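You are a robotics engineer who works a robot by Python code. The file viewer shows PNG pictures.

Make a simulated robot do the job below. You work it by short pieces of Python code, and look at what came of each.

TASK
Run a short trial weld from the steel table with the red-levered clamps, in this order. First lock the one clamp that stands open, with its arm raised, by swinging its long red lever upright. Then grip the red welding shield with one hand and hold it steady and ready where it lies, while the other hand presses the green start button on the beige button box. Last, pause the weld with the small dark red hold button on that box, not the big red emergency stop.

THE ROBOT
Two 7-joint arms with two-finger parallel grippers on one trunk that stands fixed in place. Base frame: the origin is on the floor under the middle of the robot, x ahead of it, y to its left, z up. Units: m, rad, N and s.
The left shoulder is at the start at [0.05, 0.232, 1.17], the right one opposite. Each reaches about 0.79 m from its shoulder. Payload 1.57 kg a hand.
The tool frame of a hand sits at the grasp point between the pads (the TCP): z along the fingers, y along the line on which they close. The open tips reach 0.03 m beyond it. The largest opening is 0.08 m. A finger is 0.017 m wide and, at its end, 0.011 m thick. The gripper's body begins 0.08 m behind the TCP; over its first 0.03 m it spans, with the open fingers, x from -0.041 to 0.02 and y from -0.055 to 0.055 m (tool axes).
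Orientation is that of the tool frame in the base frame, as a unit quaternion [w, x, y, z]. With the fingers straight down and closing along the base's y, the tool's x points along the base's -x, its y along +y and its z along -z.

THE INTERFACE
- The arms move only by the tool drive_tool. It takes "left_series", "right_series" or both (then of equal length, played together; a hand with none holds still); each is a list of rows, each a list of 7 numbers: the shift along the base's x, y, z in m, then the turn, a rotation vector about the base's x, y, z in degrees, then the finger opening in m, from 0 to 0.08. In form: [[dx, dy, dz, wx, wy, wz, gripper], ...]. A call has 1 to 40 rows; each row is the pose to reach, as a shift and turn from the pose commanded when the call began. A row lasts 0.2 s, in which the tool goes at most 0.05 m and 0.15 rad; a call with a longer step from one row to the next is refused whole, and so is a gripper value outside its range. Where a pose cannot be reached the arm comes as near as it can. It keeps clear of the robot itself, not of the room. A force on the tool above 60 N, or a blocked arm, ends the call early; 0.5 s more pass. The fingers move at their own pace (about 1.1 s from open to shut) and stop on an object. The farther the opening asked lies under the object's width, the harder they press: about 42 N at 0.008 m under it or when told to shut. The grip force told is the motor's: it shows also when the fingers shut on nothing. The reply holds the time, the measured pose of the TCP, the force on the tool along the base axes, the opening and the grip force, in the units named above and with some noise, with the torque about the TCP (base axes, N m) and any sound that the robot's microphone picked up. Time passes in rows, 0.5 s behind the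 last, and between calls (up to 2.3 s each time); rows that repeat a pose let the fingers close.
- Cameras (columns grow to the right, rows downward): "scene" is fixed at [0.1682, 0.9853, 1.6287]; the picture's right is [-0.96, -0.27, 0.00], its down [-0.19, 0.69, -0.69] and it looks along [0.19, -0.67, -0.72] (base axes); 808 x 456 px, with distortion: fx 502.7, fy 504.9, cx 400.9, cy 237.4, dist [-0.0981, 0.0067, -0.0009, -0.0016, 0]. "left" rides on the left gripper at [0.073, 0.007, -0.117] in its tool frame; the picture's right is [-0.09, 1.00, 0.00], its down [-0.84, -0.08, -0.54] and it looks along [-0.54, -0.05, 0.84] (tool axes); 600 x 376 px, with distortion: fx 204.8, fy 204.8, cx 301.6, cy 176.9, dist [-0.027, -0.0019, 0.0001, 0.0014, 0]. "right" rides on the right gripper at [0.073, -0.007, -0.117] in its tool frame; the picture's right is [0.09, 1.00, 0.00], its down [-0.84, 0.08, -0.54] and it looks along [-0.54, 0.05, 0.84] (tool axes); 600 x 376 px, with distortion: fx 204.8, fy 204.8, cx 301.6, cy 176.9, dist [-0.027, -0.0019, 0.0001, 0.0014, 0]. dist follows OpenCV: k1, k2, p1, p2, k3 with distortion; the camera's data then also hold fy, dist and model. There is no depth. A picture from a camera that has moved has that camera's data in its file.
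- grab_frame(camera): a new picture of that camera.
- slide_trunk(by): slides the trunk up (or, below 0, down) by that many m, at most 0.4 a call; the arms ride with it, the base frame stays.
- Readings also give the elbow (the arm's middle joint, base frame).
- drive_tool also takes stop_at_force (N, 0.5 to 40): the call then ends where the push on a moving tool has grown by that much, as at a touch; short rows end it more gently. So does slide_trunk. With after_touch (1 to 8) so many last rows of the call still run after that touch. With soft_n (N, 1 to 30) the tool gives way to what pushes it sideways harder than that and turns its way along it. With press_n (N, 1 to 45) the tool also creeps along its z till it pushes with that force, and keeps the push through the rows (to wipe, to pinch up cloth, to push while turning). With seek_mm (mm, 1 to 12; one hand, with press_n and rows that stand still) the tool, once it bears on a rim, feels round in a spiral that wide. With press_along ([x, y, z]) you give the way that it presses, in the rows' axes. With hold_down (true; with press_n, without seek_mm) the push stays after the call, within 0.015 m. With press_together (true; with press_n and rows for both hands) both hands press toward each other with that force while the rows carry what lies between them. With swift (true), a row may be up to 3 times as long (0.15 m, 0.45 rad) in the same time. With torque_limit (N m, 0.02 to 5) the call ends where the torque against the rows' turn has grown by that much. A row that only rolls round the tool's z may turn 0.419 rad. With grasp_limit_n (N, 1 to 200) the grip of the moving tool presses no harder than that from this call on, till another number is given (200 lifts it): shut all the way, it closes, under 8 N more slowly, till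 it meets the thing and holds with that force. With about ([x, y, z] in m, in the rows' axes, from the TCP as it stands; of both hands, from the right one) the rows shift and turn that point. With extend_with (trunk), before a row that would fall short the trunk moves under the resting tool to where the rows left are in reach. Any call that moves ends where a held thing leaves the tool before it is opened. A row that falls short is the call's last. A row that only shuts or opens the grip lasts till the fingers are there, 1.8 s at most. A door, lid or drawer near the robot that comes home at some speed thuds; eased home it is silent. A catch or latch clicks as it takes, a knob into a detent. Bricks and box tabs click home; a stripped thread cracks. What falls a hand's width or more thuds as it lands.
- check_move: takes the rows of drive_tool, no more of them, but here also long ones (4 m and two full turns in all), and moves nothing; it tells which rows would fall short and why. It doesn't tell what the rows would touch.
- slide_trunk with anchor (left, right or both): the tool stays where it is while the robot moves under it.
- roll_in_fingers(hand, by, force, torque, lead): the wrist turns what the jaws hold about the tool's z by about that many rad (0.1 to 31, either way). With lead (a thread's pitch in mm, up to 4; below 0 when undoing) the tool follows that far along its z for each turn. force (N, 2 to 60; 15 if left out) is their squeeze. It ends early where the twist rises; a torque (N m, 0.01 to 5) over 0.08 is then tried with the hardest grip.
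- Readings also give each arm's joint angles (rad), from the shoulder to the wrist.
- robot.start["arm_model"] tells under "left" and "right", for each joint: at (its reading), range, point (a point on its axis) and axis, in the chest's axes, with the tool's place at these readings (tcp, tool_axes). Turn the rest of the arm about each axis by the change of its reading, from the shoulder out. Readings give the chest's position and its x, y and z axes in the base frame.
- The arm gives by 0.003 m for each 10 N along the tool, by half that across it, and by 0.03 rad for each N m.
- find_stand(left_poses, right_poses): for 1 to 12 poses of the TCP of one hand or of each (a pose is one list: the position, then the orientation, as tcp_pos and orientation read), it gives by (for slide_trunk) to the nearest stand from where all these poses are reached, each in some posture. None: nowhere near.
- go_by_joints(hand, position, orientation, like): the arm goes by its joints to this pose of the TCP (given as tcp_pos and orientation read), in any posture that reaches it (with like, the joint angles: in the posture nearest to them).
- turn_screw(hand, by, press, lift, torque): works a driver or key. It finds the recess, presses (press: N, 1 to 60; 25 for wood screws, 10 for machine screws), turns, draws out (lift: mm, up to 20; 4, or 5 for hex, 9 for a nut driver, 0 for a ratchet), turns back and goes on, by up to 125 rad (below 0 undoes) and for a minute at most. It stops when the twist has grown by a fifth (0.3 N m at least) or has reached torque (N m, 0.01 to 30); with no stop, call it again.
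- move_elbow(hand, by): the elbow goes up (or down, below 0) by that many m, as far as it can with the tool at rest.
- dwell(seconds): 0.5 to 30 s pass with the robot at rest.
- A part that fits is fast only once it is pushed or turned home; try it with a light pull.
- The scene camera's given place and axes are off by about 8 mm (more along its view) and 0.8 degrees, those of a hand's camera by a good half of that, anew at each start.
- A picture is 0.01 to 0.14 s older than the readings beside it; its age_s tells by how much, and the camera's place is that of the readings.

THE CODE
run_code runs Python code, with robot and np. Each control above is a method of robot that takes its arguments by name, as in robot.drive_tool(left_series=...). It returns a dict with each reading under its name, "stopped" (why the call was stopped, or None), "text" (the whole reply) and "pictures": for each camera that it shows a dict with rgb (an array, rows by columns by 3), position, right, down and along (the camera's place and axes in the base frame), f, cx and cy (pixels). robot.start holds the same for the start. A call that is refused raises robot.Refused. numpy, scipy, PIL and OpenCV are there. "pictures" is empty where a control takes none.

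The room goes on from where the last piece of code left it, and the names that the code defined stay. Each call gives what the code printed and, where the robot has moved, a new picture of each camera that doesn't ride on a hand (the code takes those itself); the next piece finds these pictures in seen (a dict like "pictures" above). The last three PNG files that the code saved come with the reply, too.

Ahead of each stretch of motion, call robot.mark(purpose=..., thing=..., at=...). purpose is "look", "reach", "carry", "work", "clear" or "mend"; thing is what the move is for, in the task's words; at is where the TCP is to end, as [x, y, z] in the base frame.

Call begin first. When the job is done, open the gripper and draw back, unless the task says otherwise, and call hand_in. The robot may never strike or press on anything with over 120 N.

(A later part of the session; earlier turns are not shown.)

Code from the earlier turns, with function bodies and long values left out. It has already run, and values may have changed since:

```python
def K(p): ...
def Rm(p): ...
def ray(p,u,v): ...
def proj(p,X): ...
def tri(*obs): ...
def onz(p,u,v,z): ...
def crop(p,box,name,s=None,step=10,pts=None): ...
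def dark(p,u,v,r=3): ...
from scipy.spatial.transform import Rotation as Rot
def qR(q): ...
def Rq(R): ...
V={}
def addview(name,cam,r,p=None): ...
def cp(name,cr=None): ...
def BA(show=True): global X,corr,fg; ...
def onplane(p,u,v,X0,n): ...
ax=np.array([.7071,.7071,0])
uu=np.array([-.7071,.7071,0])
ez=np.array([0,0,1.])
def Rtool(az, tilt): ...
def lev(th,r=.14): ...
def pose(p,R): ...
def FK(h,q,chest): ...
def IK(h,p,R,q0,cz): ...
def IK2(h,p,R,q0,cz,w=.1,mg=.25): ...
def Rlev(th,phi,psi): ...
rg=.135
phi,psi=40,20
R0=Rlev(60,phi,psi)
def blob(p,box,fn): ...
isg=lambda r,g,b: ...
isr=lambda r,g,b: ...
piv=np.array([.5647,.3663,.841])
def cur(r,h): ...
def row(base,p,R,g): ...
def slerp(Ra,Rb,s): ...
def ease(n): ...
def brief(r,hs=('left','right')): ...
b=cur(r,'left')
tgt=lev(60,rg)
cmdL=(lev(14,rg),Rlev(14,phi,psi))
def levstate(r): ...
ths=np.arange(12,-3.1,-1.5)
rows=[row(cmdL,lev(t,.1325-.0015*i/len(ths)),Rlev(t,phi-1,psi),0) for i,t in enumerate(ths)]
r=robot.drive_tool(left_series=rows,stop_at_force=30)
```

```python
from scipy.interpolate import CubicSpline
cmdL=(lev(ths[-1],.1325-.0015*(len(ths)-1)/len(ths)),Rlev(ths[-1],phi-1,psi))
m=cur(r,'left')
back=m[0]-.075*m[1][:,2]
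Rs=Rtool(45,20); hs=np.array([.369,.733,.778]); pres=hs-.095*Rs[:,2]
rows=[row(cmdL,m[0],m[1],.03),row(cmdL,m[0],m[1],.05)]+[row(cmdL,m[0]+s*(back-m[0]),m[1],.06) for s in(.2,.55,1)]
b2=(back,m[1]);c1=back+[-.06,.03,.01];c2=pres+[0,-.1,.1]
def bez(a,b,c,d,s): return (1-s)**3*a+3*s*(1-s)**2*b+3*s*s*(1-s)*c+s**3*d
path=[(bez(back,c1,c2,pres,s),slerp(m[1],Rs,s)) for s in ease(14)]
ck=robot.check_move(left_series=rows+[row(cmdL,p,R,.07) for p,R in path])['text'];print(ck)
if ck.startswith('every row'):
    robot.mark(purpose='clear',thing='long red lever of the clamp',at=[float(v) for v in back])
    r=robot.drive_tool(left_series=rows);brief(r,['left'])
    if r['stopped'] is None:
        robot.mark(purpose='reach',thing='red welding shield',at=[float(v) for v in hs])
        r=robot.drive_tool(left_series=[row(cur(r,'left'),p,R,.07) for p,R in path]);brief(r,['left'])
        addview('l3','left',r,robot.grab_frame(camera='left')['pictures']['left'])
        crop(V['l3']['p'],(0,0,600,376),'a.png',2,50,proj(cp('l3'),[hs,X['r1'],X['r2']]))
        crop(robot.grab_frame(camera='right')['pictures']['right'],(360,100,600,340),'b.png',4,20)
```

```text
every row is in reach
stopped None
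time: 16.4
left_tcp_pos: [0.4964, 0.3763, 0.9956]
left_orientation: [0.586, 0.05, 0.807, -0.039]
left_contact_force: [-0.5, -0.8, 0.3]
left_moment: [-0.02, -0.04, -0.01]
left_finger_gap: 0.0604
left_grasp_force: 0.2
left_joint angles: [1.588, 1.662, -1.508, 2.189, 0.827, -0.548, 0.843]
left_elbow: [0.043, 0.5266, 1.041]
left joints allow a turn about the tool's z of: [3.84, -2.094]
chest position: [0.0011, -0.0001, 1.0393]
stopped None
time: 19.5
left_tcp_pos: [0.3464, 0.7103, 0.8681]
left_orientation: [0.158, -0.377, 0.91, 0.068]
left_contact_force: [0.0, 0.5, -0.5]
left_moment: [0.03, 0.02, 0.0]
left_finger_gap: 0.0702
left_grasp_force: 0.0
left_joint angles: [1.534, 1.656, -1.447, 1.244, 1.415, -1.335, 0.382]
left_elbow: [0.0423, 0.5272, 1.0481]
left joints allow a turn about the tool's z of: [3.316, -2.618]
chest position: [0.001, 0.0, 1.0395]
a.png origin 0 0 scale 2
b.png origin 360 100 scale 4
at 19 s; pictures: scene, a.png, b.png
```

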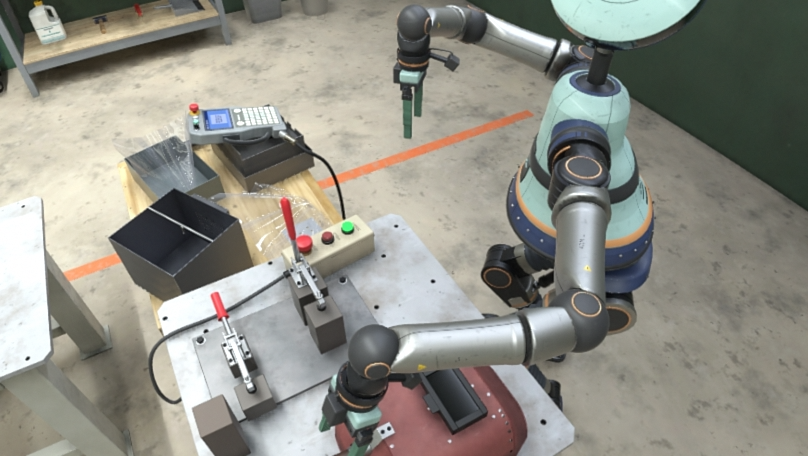

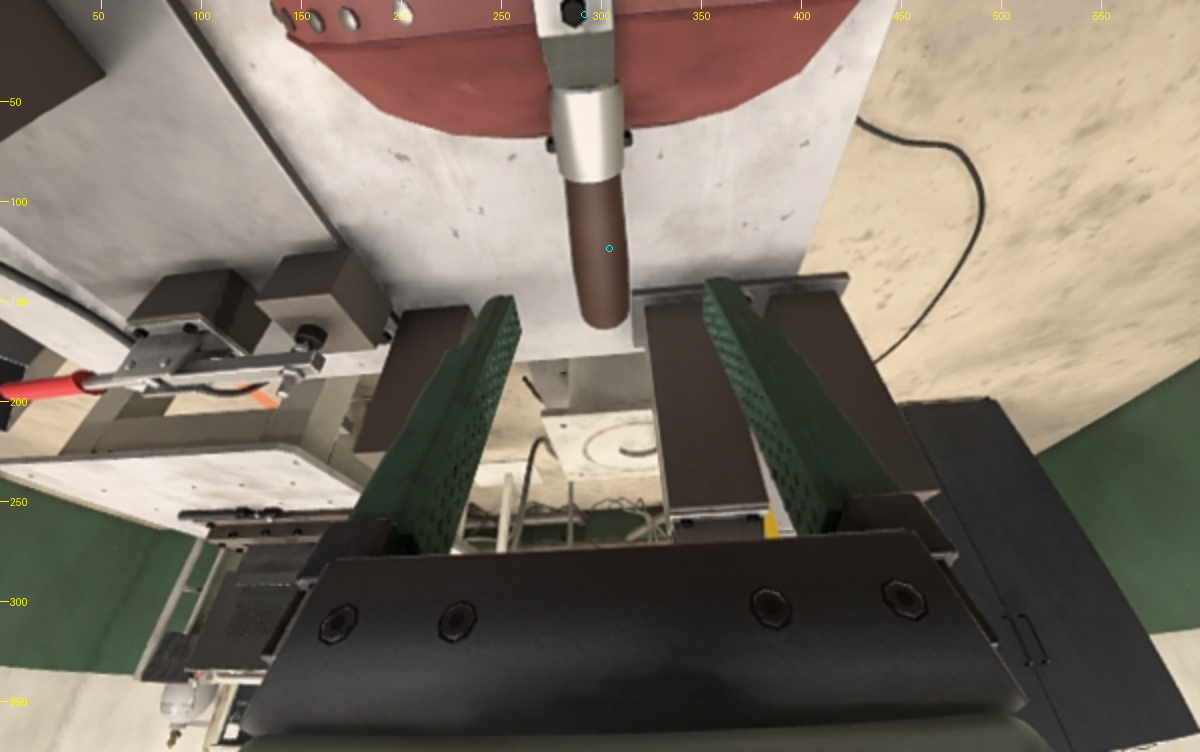

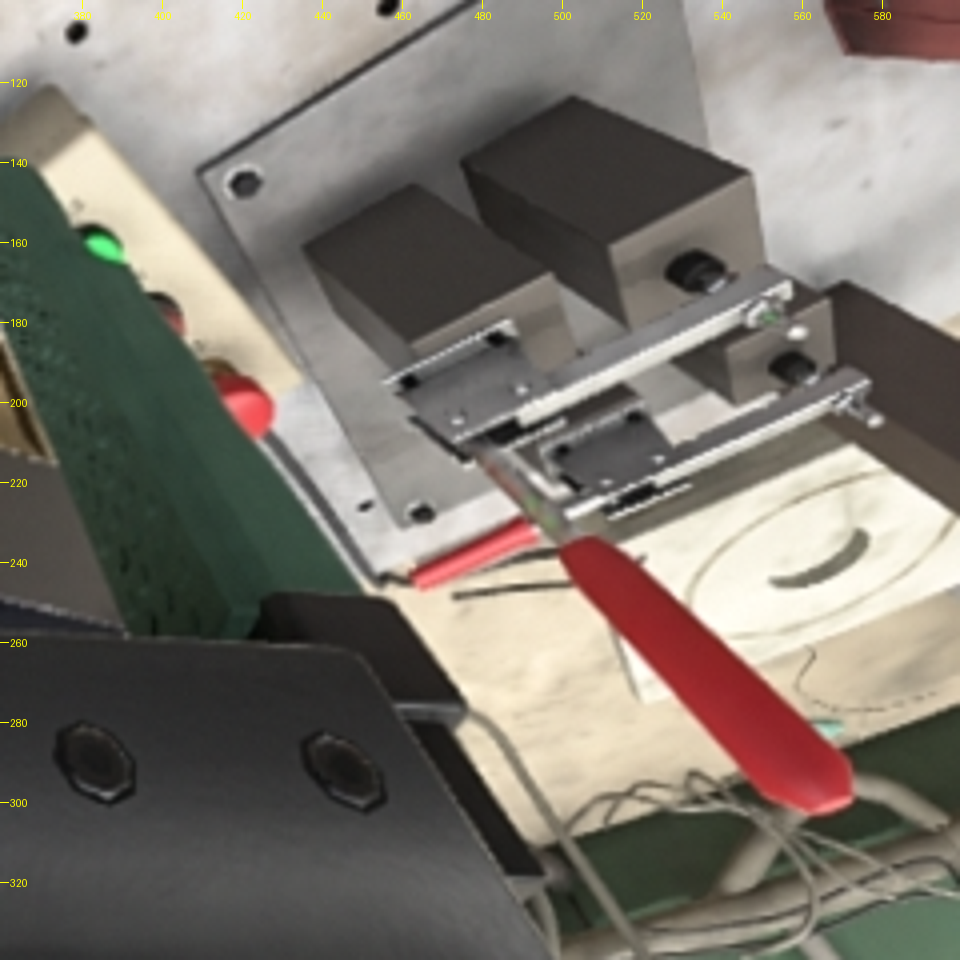

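```python
def pl_(p,a,b):
    o,d1=ray(p,*a);_,d2=ray(p,*b);n=np.cross(d1,d2);return o,n/np.linalg.norm(n)
o,n=pl_(cp('left'),(441.6,58.8),(459.6,87))
for uv in[(296,90),(299.3,125),(301.5,155)]: print(onplane(cp('l3'),*uv,o,n))
print(tri((cp('l3'),274,71.5),(cp('left'),431,59.3),(cp('right'),592.3,84.3),(cp('scene'),351.5,444)),tri((cp('l3'),313,68.5),(cp('left'),444.3,47.3)))
print(tri((cp('l3'),285.3,5),(cp('left'),432.8,34.7),(cp('scene'),382.2,431.3)))
print(tri((cp('l3'),316.5,174),(cp('left'),472,108),(cp('right'),579,137.5)))
crop(V['l3']['p'],(220,0,400,180),'a.png',6,10)
```

```text
[0.3396 0.6978 0.7903]
[0.3672 0.7243 0.7887]
[0.3991 0.7538 0.7887]
(array([0.341 , 0.6792, 0.7815]), [0.0028, 0.0011, 0.0008, 0.0018]) (array([0.3178, 0.6974, 0.791 ]), [0.0009, 0.0009])
(array([0.2941, 0.6562, 0.8111]), [0.0023, 0.0013, 0.0013])
(array([0.4814, 0.8653, 0.7099]), [0.0018, 0.0019, 0.002])
a.png origin 220 0 scale 6
at 19 s; pictures: a.png
```

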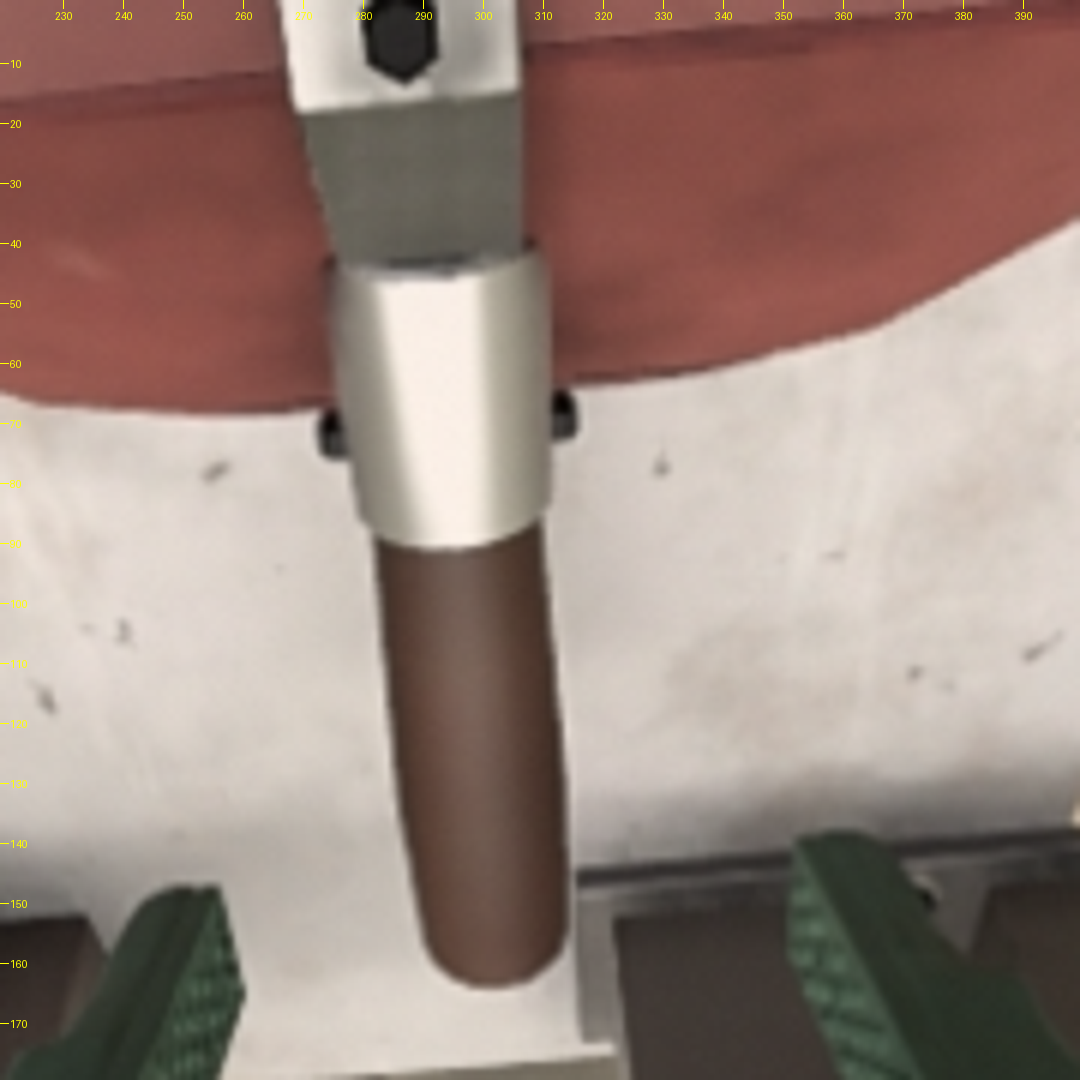

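```python
hs=np.array([.369,.7263,.786]);Rs=Rtool(43.5,18)
robot.mark(purpose='reach',thing='red welding shield',at=[float(v) for v in hs])
b=cur(r,'left')
rows=[row(b,b[0]+s*(hs-b[0]),slerp(b[1],Rs,s),.07-.02*s) for s in ease(6)]+[row(b,hs,Rs,0.0)]
ck=robot.check_move(left_series=rows)['text'];print(ck)
if ck.startswith('every row'):
    r=robot.drive_tool(left_series=rows);brief(r)
    crop(robot.grab_frame(camera='left')['pictures']['left'],(0,0,600,376),'a.png',2,50)
    bR=cur(r,'right')
    for az,tl in[(45,35),(45,40),(45,45),(52,40),(52,45)]:
        Rb=Rtool(az,tl);e=Rb@[.0085,0,.03]
        print(az,tl,robot.check_move(right_series=[row(bR,X[k]-e+[0,0,dz],Rb,0) for k in('green','hold') for dz in(.03,-.008,.03)])['text'])
```

```text
every row is in reach
stopped None
time: 21.7
left_tcp_pos: [0.3686, 0.7253, 0.7849]
left_orientation: [0.145, -0.367, 0.917, 0.058]
left_contact_force: [-0.9, -0.4, 0.2]
left_moment: [-0.07, -0.05, -0.04]
left_finger_gap: 0.0301
left_grasp_force: 41.8
left_joint angles: [1.372, 1.511, -1.573, 1.007, 1.583, -1.089, 0.276]
left_elbow: [0.086, 0.5249, 1.032]
right_tcp_pos: [0.4106, 0.0281, 1.0064]
right_orientation: [0.0, -0.002, 1.0, -0.001]
right_contact_force: [0.1, -0.9, -0.5]
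right_moment: [-0.01, 0.0, 0.0]
right_finger_gap: 0.0802
right_grasp_force: 0.1
right_joint angles: [1.819, 0.059, -1.283, 1.353, -1.384, 1.913, -1.782]
right_elbow: [0.3353, -0.23, 1.117]
left joints allow a turn about the tool's z of: [3.142, -2.618]
chest position: [0.0009, -0.0001, 1.0395]
a.png origin 0 0 scale 2
45 35 every row is in reach
45 40 every row is in reach
45 45 every row is in reach
52 40 every row is in reach
52 45 every row is in reach
at 22 s; pictures: scene, a.png
```

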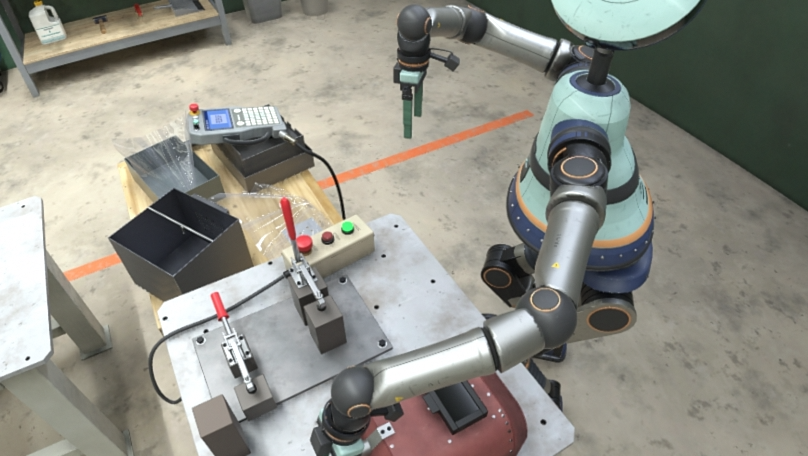

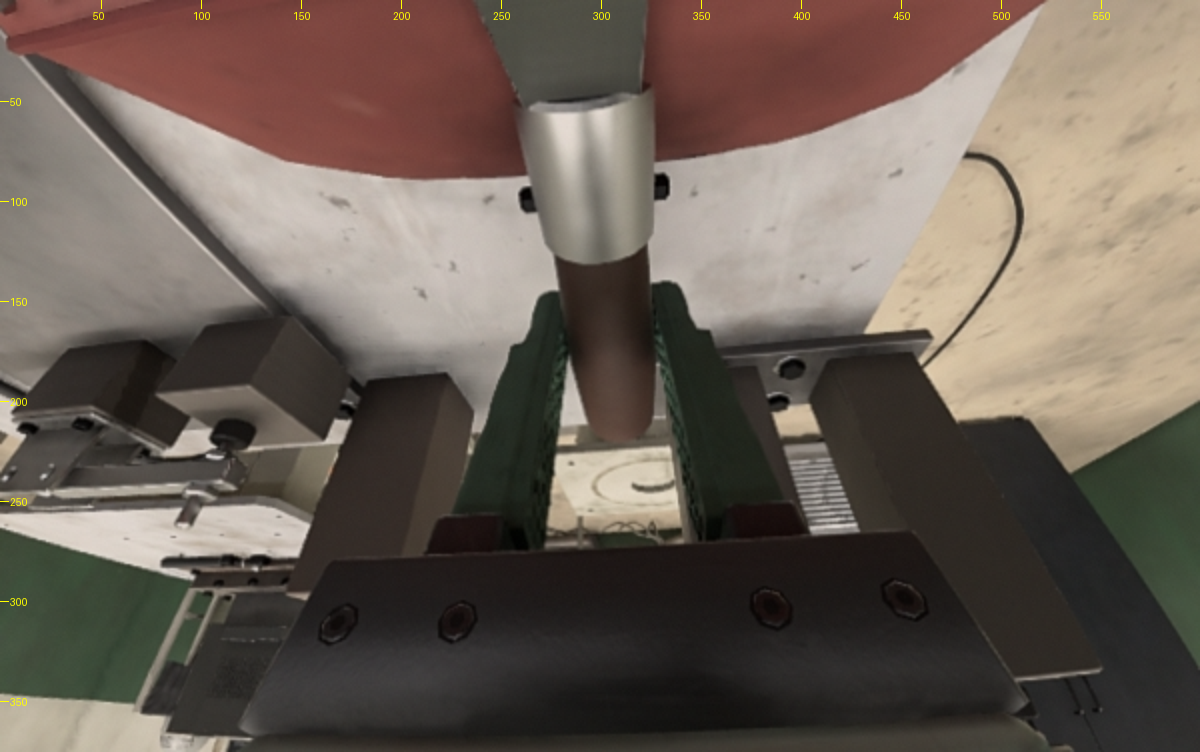

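```python
Rb=Rtool(45,37);e=Rb@[.007,0,.0295]
G=X['green'].copy();Hh=X['hold'].copy()
pg=G-e+[0,0,.02]
robot.mark(purpose='reach',thing='green start button',at=[float(v) for v in pg])
b=cur(r,'right')
rows=[row(b,bez(b[0],b[0]+[.03,.05,-.02],pg+[-.01,-.01,.08],pg,s),slerp(b[1],Rb,s),max(0,.08*(1-s/.7))) for s in ease(12)]
ck=robot.check_move(right_series=rows)['text'];print(ck)
if ck.startswith('every row'):
    r=robot.drive_tool(right_series=rows);brief(r)
    addview('r3v','right',r,robot.grab_frame(camera='right')['pictures']['right'])
    t,R=cur(r,'right');tip=t+R@[.007,0,.0295];print(tip,G)
    circ=lambda c,rad:[c+rad*np.array([np.cos(a),np.sin(a),0]) for a in np.arange(12)*np.pi/6]+[c]
    crop(V['r3v']['p'],(180,40,420,280),'a.png',4,20,proj(cp('r3v'),circ(G,.0145)+circ(Hh,.011)+[tip]))
    crop(robot.grab_frame(camera='scene')['pictures']['scene'],(270,140,430,300),'b.png',6,10,proj(cp('scene'),[tip,G,Hh]))
```

```text
every row is in reach
stopped None
time: 24.6
left_tcp_pos: [0.3687, 0.7253, 0.7849]
left_orientation: [0.146, -0.367, 0.917, 0.059]
left_contact_force: [-0.6, 0.5, -0.2]
left_moment: [-0.06, 0.0, -0.07]
left_finger_gap: 0.0301
left_grasp_force: 41.9
left_joint angles: [1.374, 1.511, -1.573, 1.007, 1.581, -1.093, 0.276]
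left_elbow: [0.0881, 0.5248, 1.0315]
right_tcp_pos: [0.5123, 0.1835, 0.8323]
right_orientation: [0.294, -0.363, 0.876, 0.123]
right_contact_force: [0.4, 0.3, 0.2]
right_moment: [0.02, 0.01, 0.01]
right_finger_gap: 0.0001
right_grasp_force: 32.2
right_joint angles: [1.531, -0.112, -1.658, 1.234, -1.988, 0.948, -2.429]
right_elbow: [0.3403, -0.1829, 1.0259]
right joints allow a turn about the tool's z of: [4.712, -0.524]
chest position: [0.0009, -0.0001, 1.0389]
[0.5209046  0.19220199 0.80456038] [0.52144479 0.1924746  0.78373707]
a.png origin 180 40 scale 4
b.png origin 270 140 scale 6
at 25 s; pictures: scene, a.png, b.png
```

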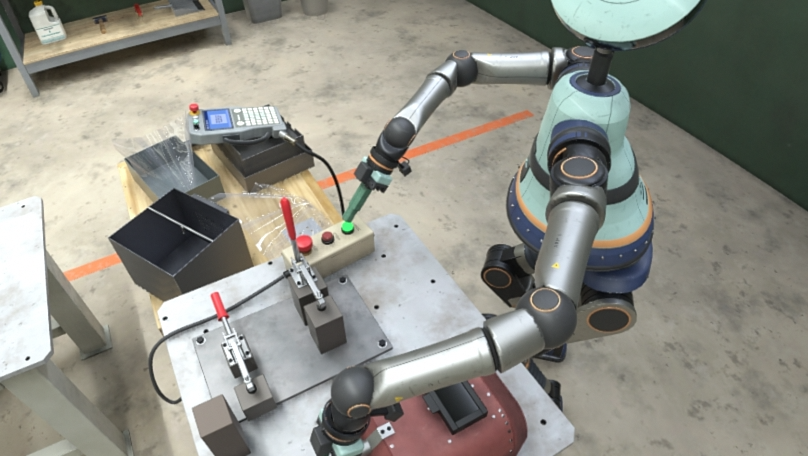

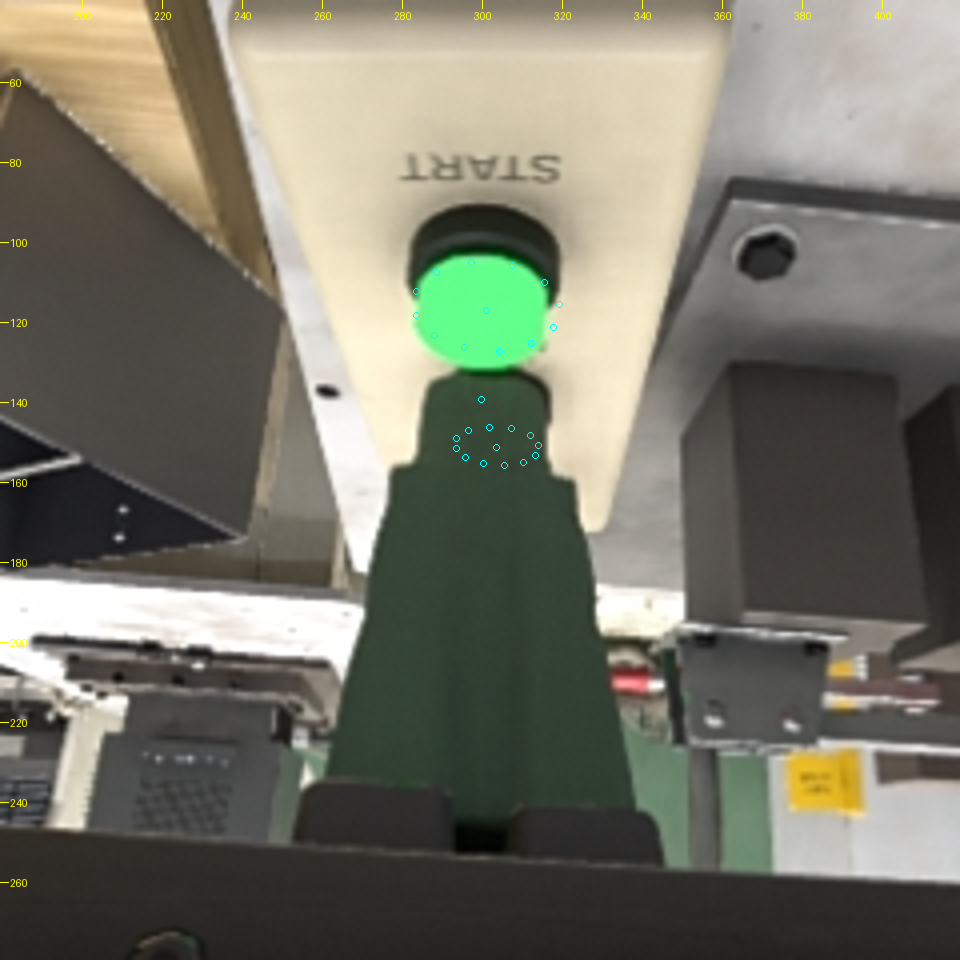

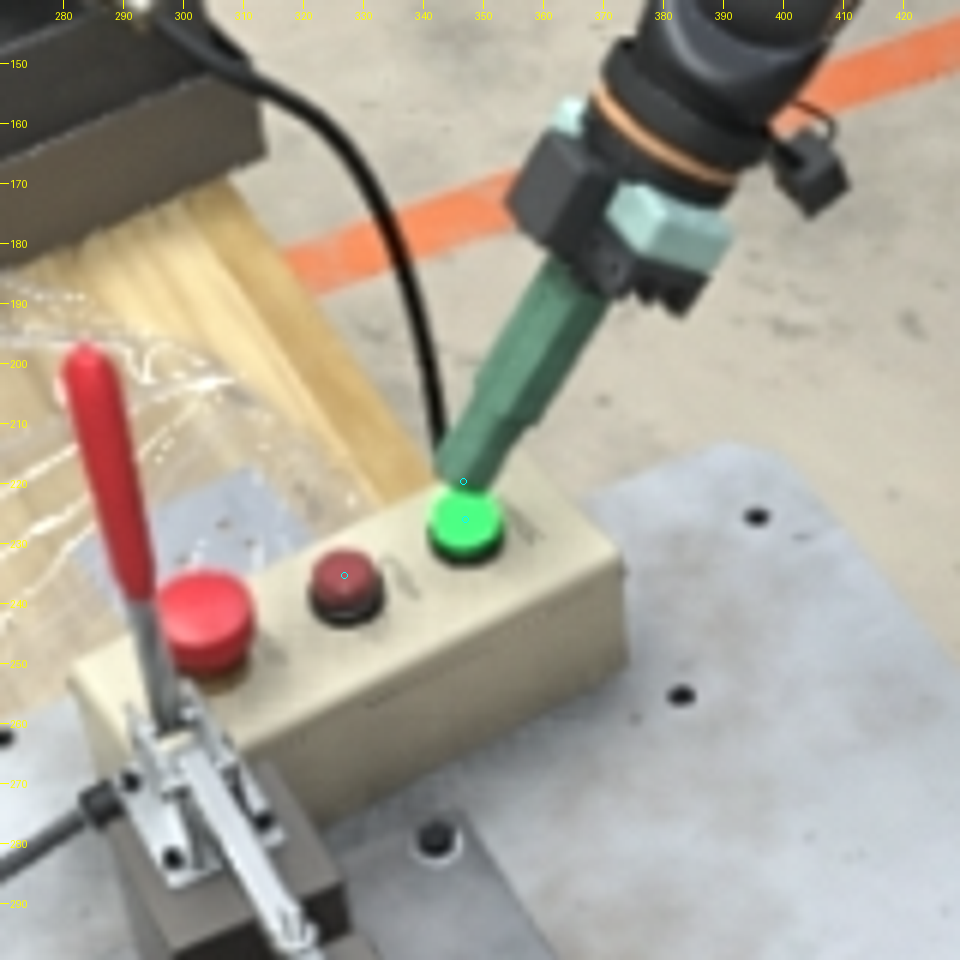

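```python
b=cur(r,'right')
tg=G-e+[.001,.001,0]
robot.mark(purpose='work',thing='green start button',at=[float(v) for v in tg+[0,0,-.004]])
rows=[row(b,tg+[0,0,dz],Rb,0) for dz in[.015,.010]+list(np.arange(.007,-.0131,-.002))]
r=robot.drive_tool(right_series=rows,stop_at_force=11);brief(r)
t,R=cur(r,'right');print('tip',t+R@[.007,0,.0295])
crop(robot.grab_frame(camera='right')['pictures']['right'],(220,60,380,220),'a.png',6,20)
crop(robot.grab_frame(camera='scene')['pictures']['scene'],(270,140,430,300),'b.png',6,10)
```

```text
stopped stopped in row 9 (right hand): the force on the tool changed by as much as was asked; the commanded pose now lies on the row's line, as far along as the tool got
time: 26.8
left_tcp_pos: [0.3685, 0.7252, 0.7849]
left_orientation: [0.146, -0.367, 0.917, 0.059]
left_contact_force: [-0.4, -0.4, 0.8]
left_moment: [0.03, 0.11, -0.04]
left_finger_gap: 0.0301
left_grasp_force: 41.9
left_joint angles: [1.374, 1.511, -1.573, 1.005, 1.583, -1.093, 0.276]
left_elbow: [0.0862, 0.5247, 1.0315]
right_tcp_pos: [0.5129, 0.1853, 0.8183]
right_orientation: [0.295, -0.363, 0.875, 0.121]
right_contact_force: [-0.6, -0.7, 4.2]
right_moment: [0.02, -0.04, 0.0]
right_finger_gap: 0.0001
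right_grasp_force: 32.1
right_joint angles: [1.506, -0.124, -1.679, 1.21, -2.005, 0.925, -2.429]
right_elbow: [0.3394, -0.1791, 1.0168]
right joints allow a turn about the tool's z of: [4.712, -0.698]
chest position: [0.0006, -0.0001, 1.0388]
heard: click
stopped in row 9 (right hand): the force on the tool changed by as much as was asked; the commanded pose now lies on the row's line, as far along as the tool got
tip [0.52161581 0.19392573 0.79057129]
a.png origin 220 60 scale 6
b.png origin 270 140 scale 6
at 27 s; pictures: scene, a.png, b.png
```

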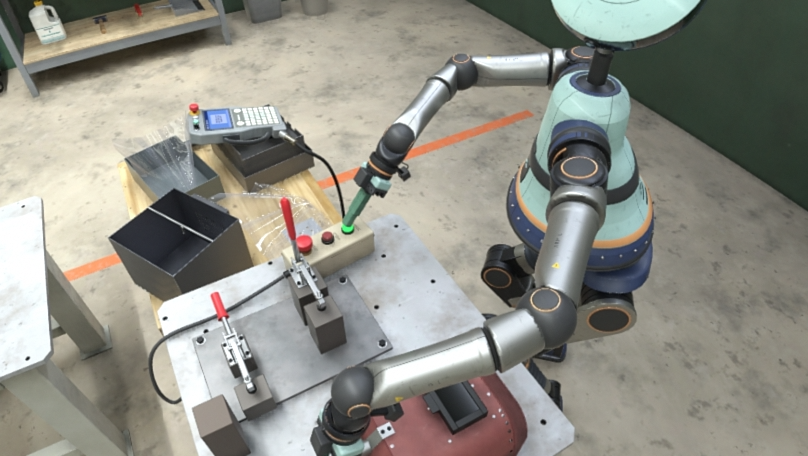

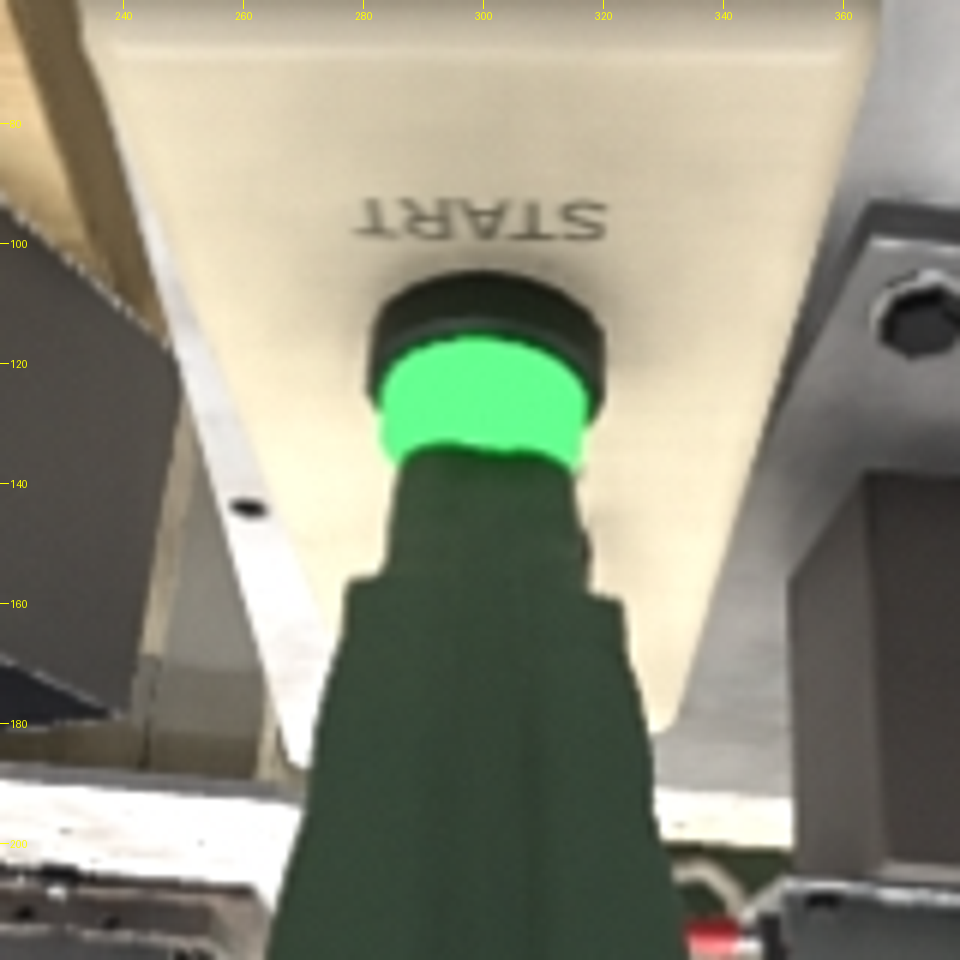

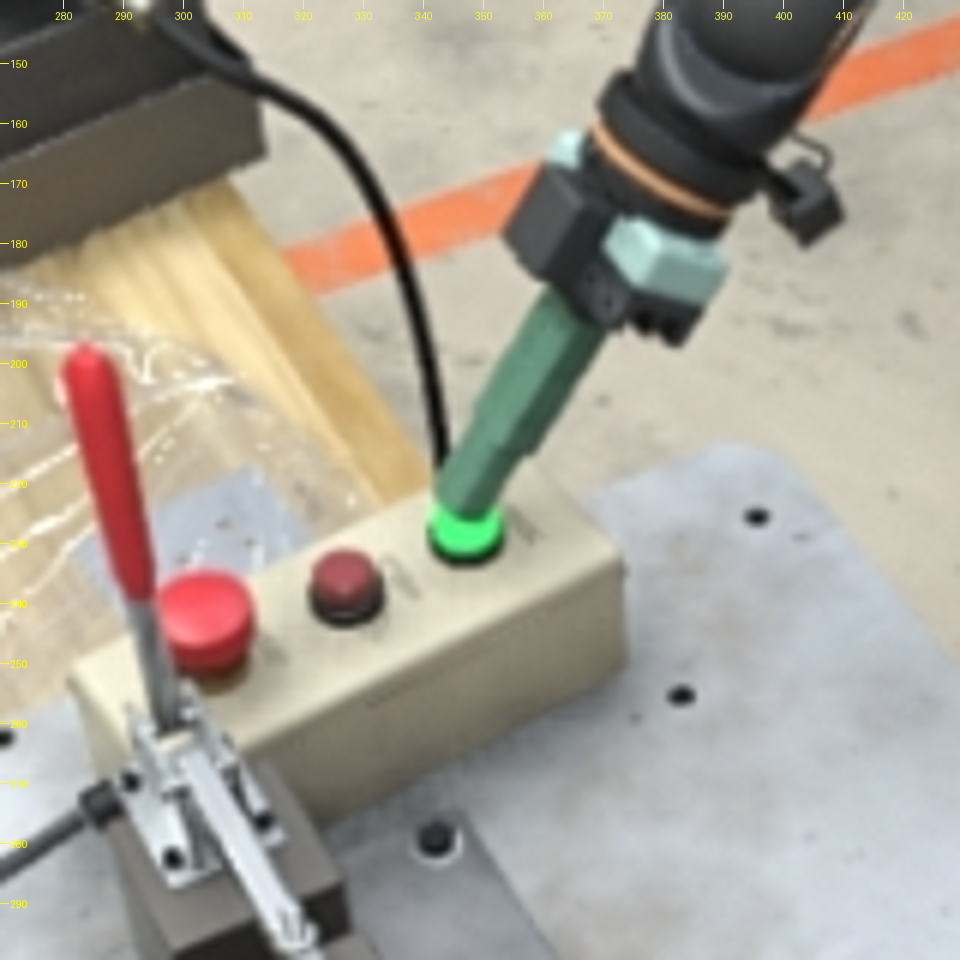

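```python
b=cur(r,'right')
th_=Hh-e+[.0005,.0005,.007]
ph=th_+[0,0,.016]
robot.mark(purpose='reach',thing='small dark red hold button',at=[float(v) for v in ph])
rows=[row(b,bez(b[0],b[0]+[0,0,.035],ph+[-.005,-.005,.018],ph,s),Rb,0) for s in ease(8)]
r=robot.drive_tool(right_series=rows);brief(r)
t,R=cur(r,'right');tip=t+R@[.007,0,.0295];print('tip',tip,Hh)
addview('r4v','right',r,robot.grab_frame(camera='right')['pictures']['right'])
crop(V['r4v']['p'],(150,0,450,280),'a.png',4,20,proj(cp('r4v'),circ(Hh+[0,0,.003],.011)+[tip]))
crop(robot.grab_frame(camera='scene')['pictures']['scene'],(270,140,430,300),'b.png',6,10,proj(cp('scene'),[tip,Hh]))
```

```text
stopped None
time: 28.9
left_tcp_pos: [0.3688, 0.7252, 0.7849]
left_orientation: [0.146, -0.367, 0.917, 0.06]
left_contact_force: [-1.5, 0.1, -0.1]
left_moment: [-0.33, -0.25, -0.31]
left_finger_gap: 0.0299
left_grasp_force: 41.9
left_joint angles: [1.374, 1.511, -1.571, 1.007, 1.581, -1.091, 0.276]
left_elbow: [0.0881, 0.5241, 1.031]
right_tcp_pos: [0.549, 0.2269, 0.8344]
right_orientation: [0.292, -0.362, 0.877, 0.121]
right_contact_force: [0.3, -1.1, -0.5]
right_moment: [-0.01, -0.01, -0.03]
right_finger_gap: 0.0001
right_grasp_force: 32.6
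right_joint angles: [1.501, -0.36, -1.611, 0.757, -1.854, 0.913, -2.716]
right_elbow: [0.3183, -0.1087, 1.0248]
right joints allow a turn about the tool's z of: [5.76, -0.175]
chest position: [0.0009, 0.0, 1.0389]
tip [0.55755174 0.23544678 0.80659586] [0.55546044 0.2361272  0.78604842]
a.png origin 150 0 scale 4
b.png origin 270 140 scale 6
at 29 s; pictures: scene, a.png, b.png
```

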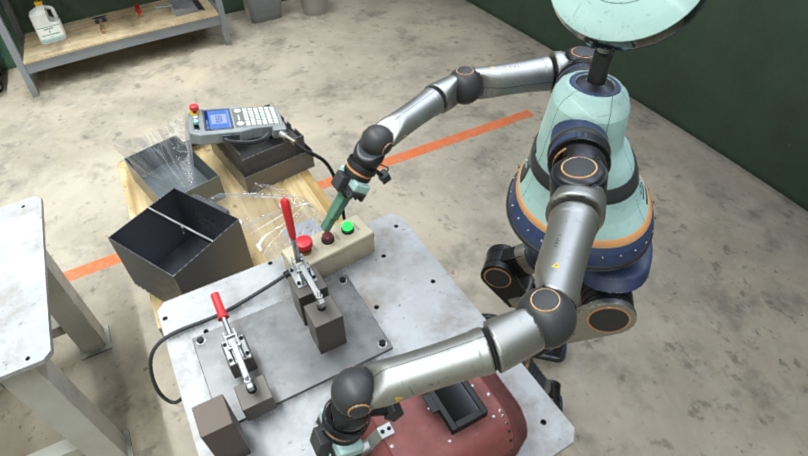

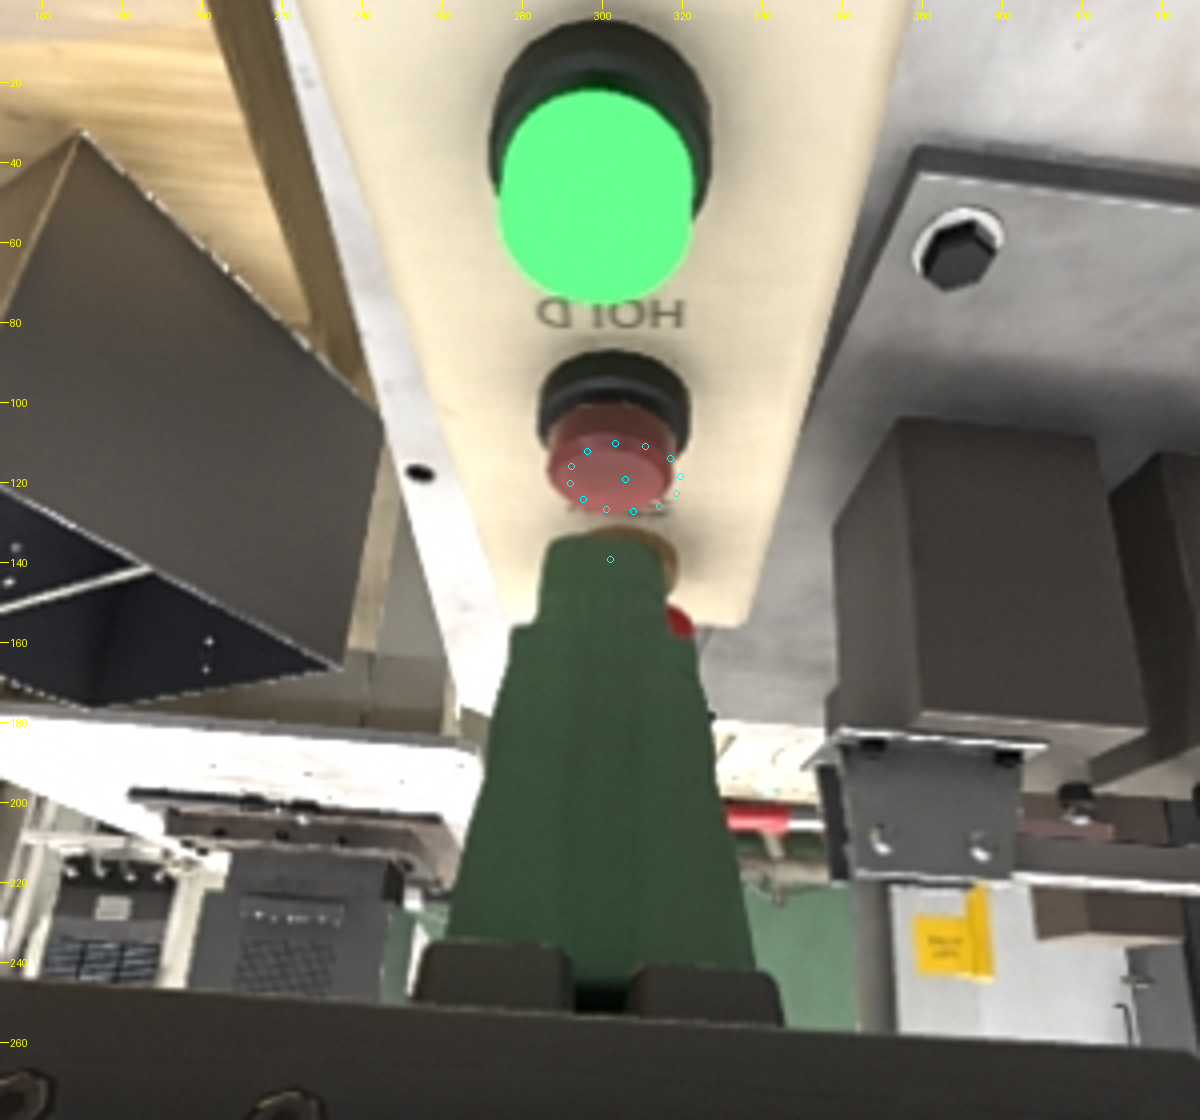

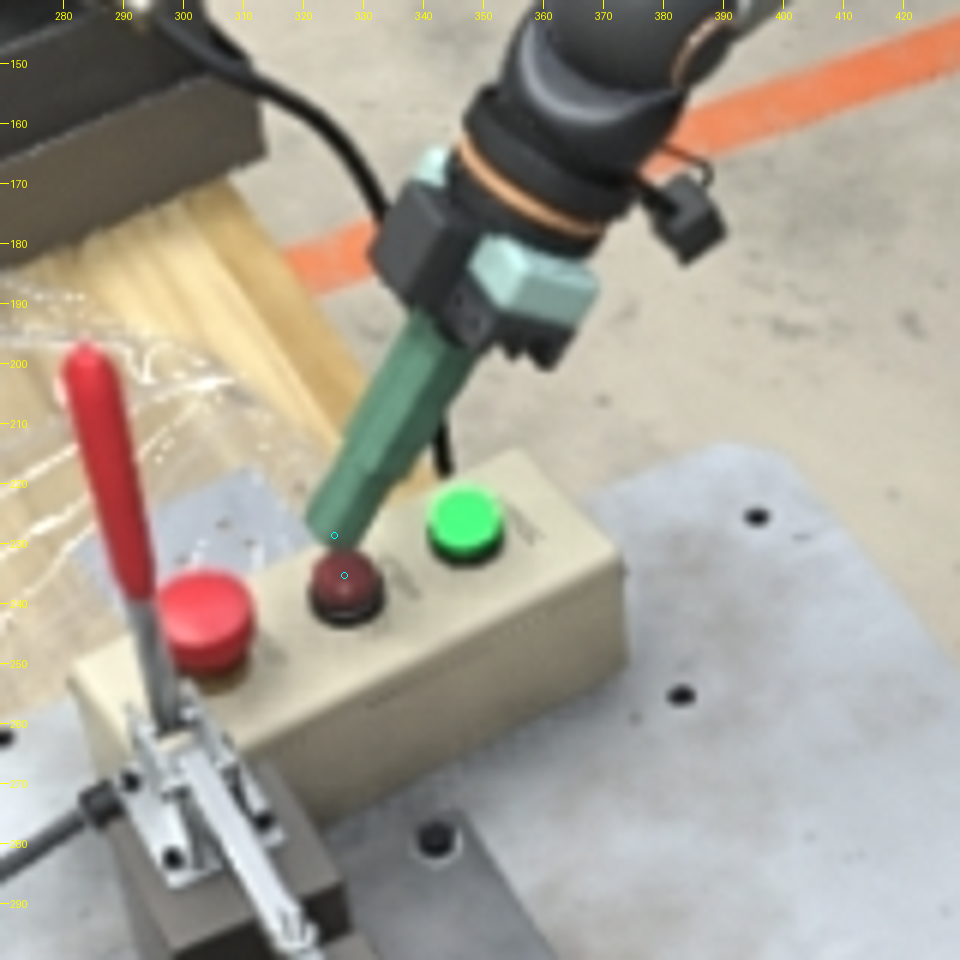

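```python
b=cur(r,'right'); sc_run=robot.grab_frame(camera='scene')['pictures']['scene']
p0=b[0]-.0015*ax
robot.mark(purpose='work',thing='small dark red hold button',at=[float(v) for v in p0+[0,0,-.018]])
rows=[row(b,p0+[0,0,-d],b[1],0) for d in[.004,.007]+list(np.arange(.009,.0291,.002))]
ck=robot.check_move(right_series=rows)['text'];print(ck)
if ck.startswith('every row'):
    r=robot.drive_tool(right_series=rows,stop_at_force=11);brief(r)
    t,R=cur(r,'right');print('tip',t+R@[.007,0,.0295])
    crop(robot.grab_frame(camera='right')['pictures']['right'],(150,0,450,280),'a.png',4,20)
    crop(robot.grab_frame(camera='scene')['pictures']['scene'],(270,140,430,300),'b.png',6,10)
```

```text
every row is in reach
stopped stopped in row 12 (right hand): the force on the tool changed by as much as was asked; the commanded pose now lies on the row's line, as far along as the tool got
time: 31.8
left_tcp_pos: [0.3684, 0.7251, 0.7849]
left_orientation: [0.146, -0.367, 0.917, 0.06]
left_contact_force: [-1.6, -1.1, -0.1]
left_moment: [-0.03, 0.01, -0.01]
left_finger_gap: 0.0298
left_grasp_force: 41.8
left_joint angles: [1.372, 1.513, -1.573, 1.007, 1.583, -1.091, 0.276]
left_elbow: [0.0881, 0.5241, 1.031]
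right_tcp_pos: [0.547, 0.2248, 0.8181]
right_orientation: [0.292, -0.362, 0.877, 0.123]
right_contact_force: [-1.4, -0.8, 4.0]
right_moment: [-0.01, -0.01, 0.01]
right_finger_gap: 0.0001
right_grasp_force: 33.1
right_joint angles: [1.471, -0.351, -1.635, 0.77, -1.874, 0.881, -2.697]
right_elbow: [0.317, -0.1118, 1.0093]
right joints allow a turn about the tool's z of: [5.76, -0.349]
chest position: [0.0006, -0.0002, 1.0388]
heard: click
stopped in row 12 (right hand): the force on the tool changed by as much as was asked; the commanded pose now lies on the row's line, as far along as the tool got
tip [0.55550146 0.23345421 0.79031368]
a.png origin 150 0 scale 4
b.png origin 270 140 scale 6
at 32 s; pictures: scene, a.png, b.png
```

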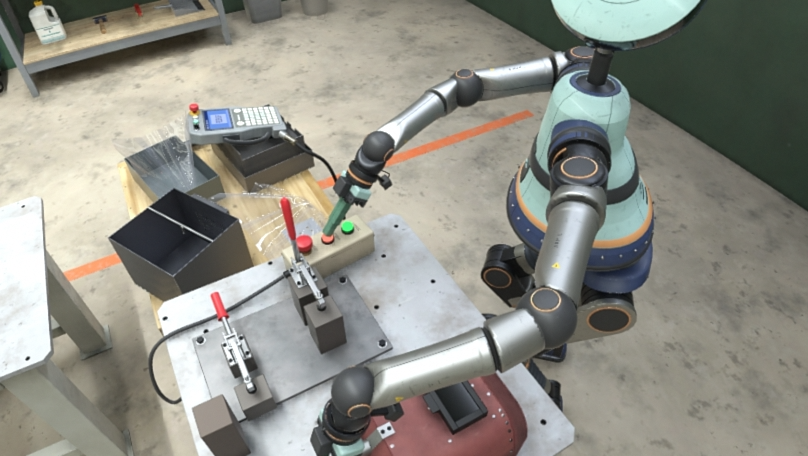

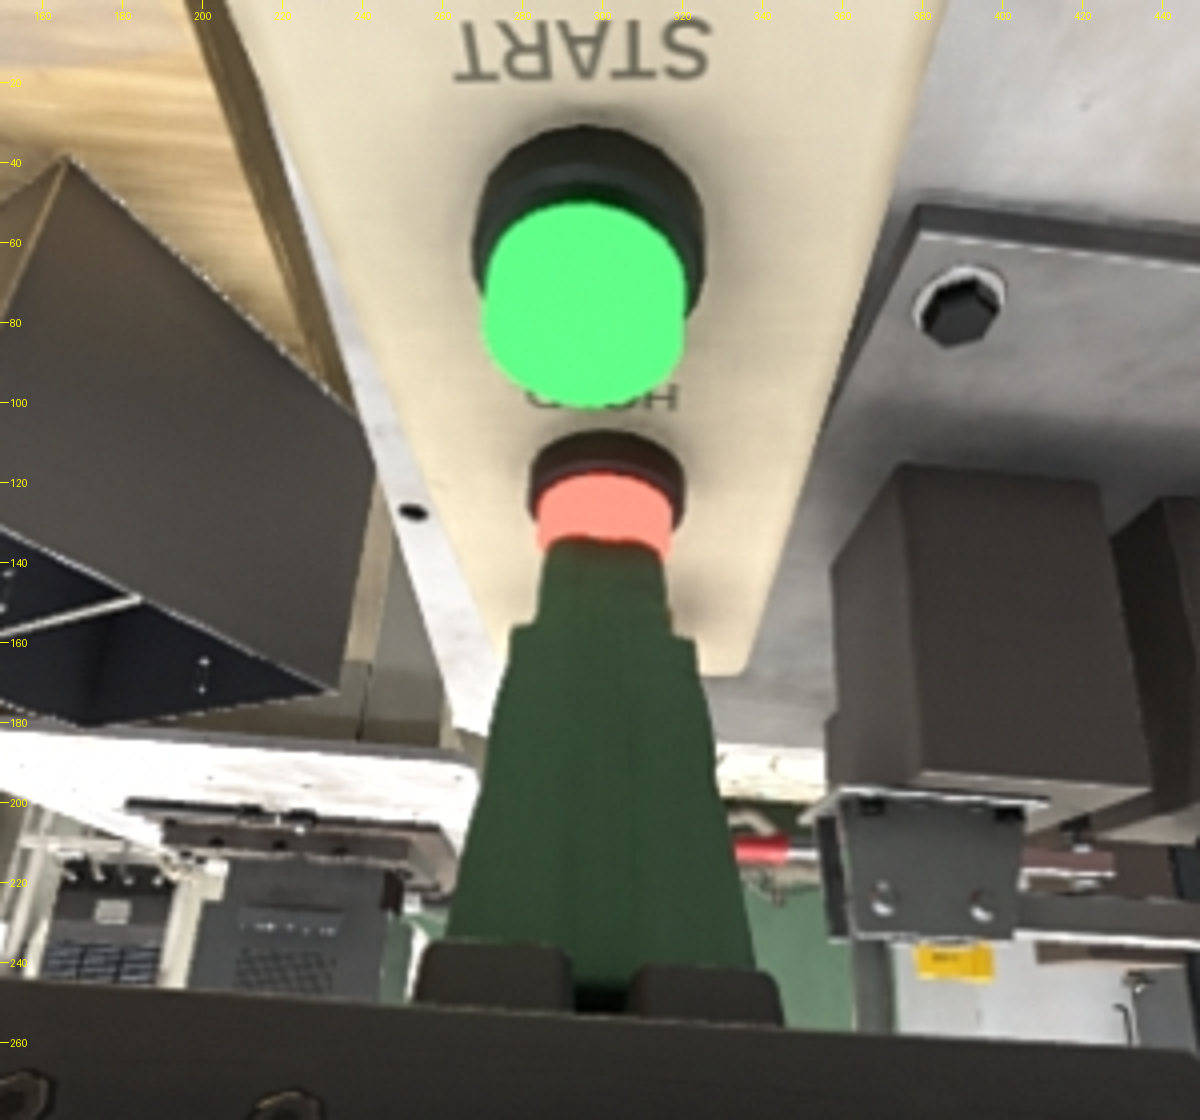

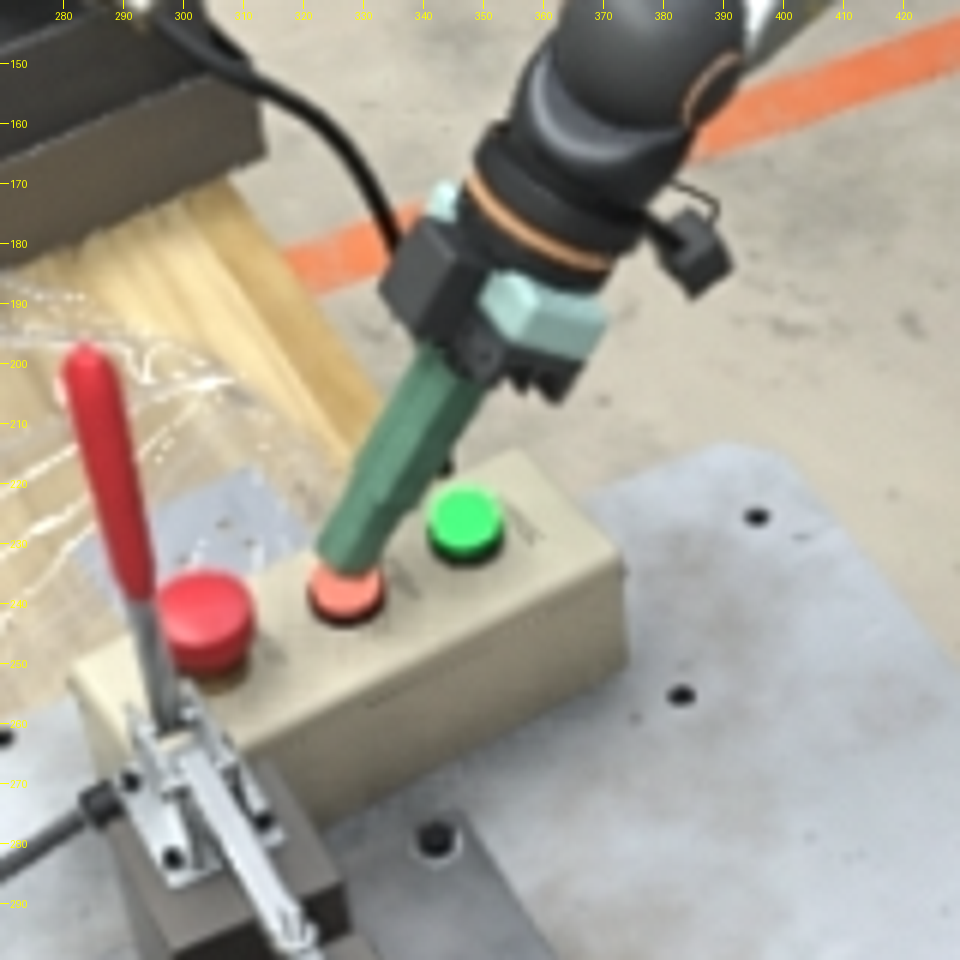

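```python
bR=cur(r,'right');bL=cur(r,'left')
eR=bR[0]+[-.08,-.10,.14]; eL=bL[0]-.15*bL[1][:,2]
n=12
sR=list(ease(10))+[1,1]; sL=[0,0,0,0]+list(ease(8))
rr=[row(bR,bez(bR[0],bR[0]+[-.008,-.008,.06],eR+[.03,.04,-.03],eR,s),bR[1],float(np.clip((s-.25)/.6,0,1)*.08)) for s in sR]
rl=[row(bL,bL[0]+s*(eL-bL[0]),bL[1],min(.08,.045+.012*i)) for i,s in enumerate(sL)]
ck=robot.check_move(left_series=rl,right_series=rr)['text'];print(ck)
if 'short' not in ck:
    robot.mark(purpose='clear',thing='hold button and red welding shield',at=[float(v) for v in eR])
    r=robot.drive_tool(left_series=rl,right_series=rr);brief(r)
    crop(robot.grab_frame(camera='right')['pictures']['right'],(0,0,600,376),'a.png',2,50)
    crop(robot.grab_frame(camera='left')['pictures']['left'],(0,0,600,376),'c.png',2,50)
    crop(robot.grab_frame(camera='scene')['pictures']['scene'],(180,170,560,456),'b.png',3,20,proj(cp('scene'),[lev(0,.07),lev(0,.165),X['r1'],X['r3'],X['r4'],X['estop']]))
```

```text
every row is in reach
stopped None
time: 34.6
left_tcp_pos: [0.3361, 0.6936, 0.9272]
left_orientation: [0.147, -0.366, 0.917, 0.058]
left_contact_force: [0.4, -0.1, 0.5]
left_moment: [-0.01, -0.03, 0.01]
left_finger_gap: 0.0798
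left_grasp_force: 0.1
left_joint angles: [1.559, 1.662, -1.251, 1.29, 1.37, -1.571, 0.361]
left_elbow: [0.0412, 0.5279, 1.0461]
right_tcp_pos: [0.4661, 0.1244, 0.9553]
right_orientation: [0.29, -0.361, 0.878, 0.123]
right_contact_force: [0.1, 1.2, 0.5]
right_moment: [-0.01, 0.0, 0.01]
right_finger_gap: 0.0801
right_grasp_force: 0.1
right_joint angles: [1.766, 0.115, -1.508, 1.602, -1.81, 1.169, -2.347]
right_elbow: [0.3407, -0.2446, 1.0979]
left joints allow a turn about the tool's z of: [3.316, -2.618]
right joints allow a turn about the tool's z of: [5.934, -0.698]
chest position: [0.0009, 0.0, 1.0389]
a.png origin 0 0 scale 2
c.png origin 0 0 scale 2
b.png origin 180 170 scale 3
at 35 s; pictures: scene, a.png, c.png, b.png
```

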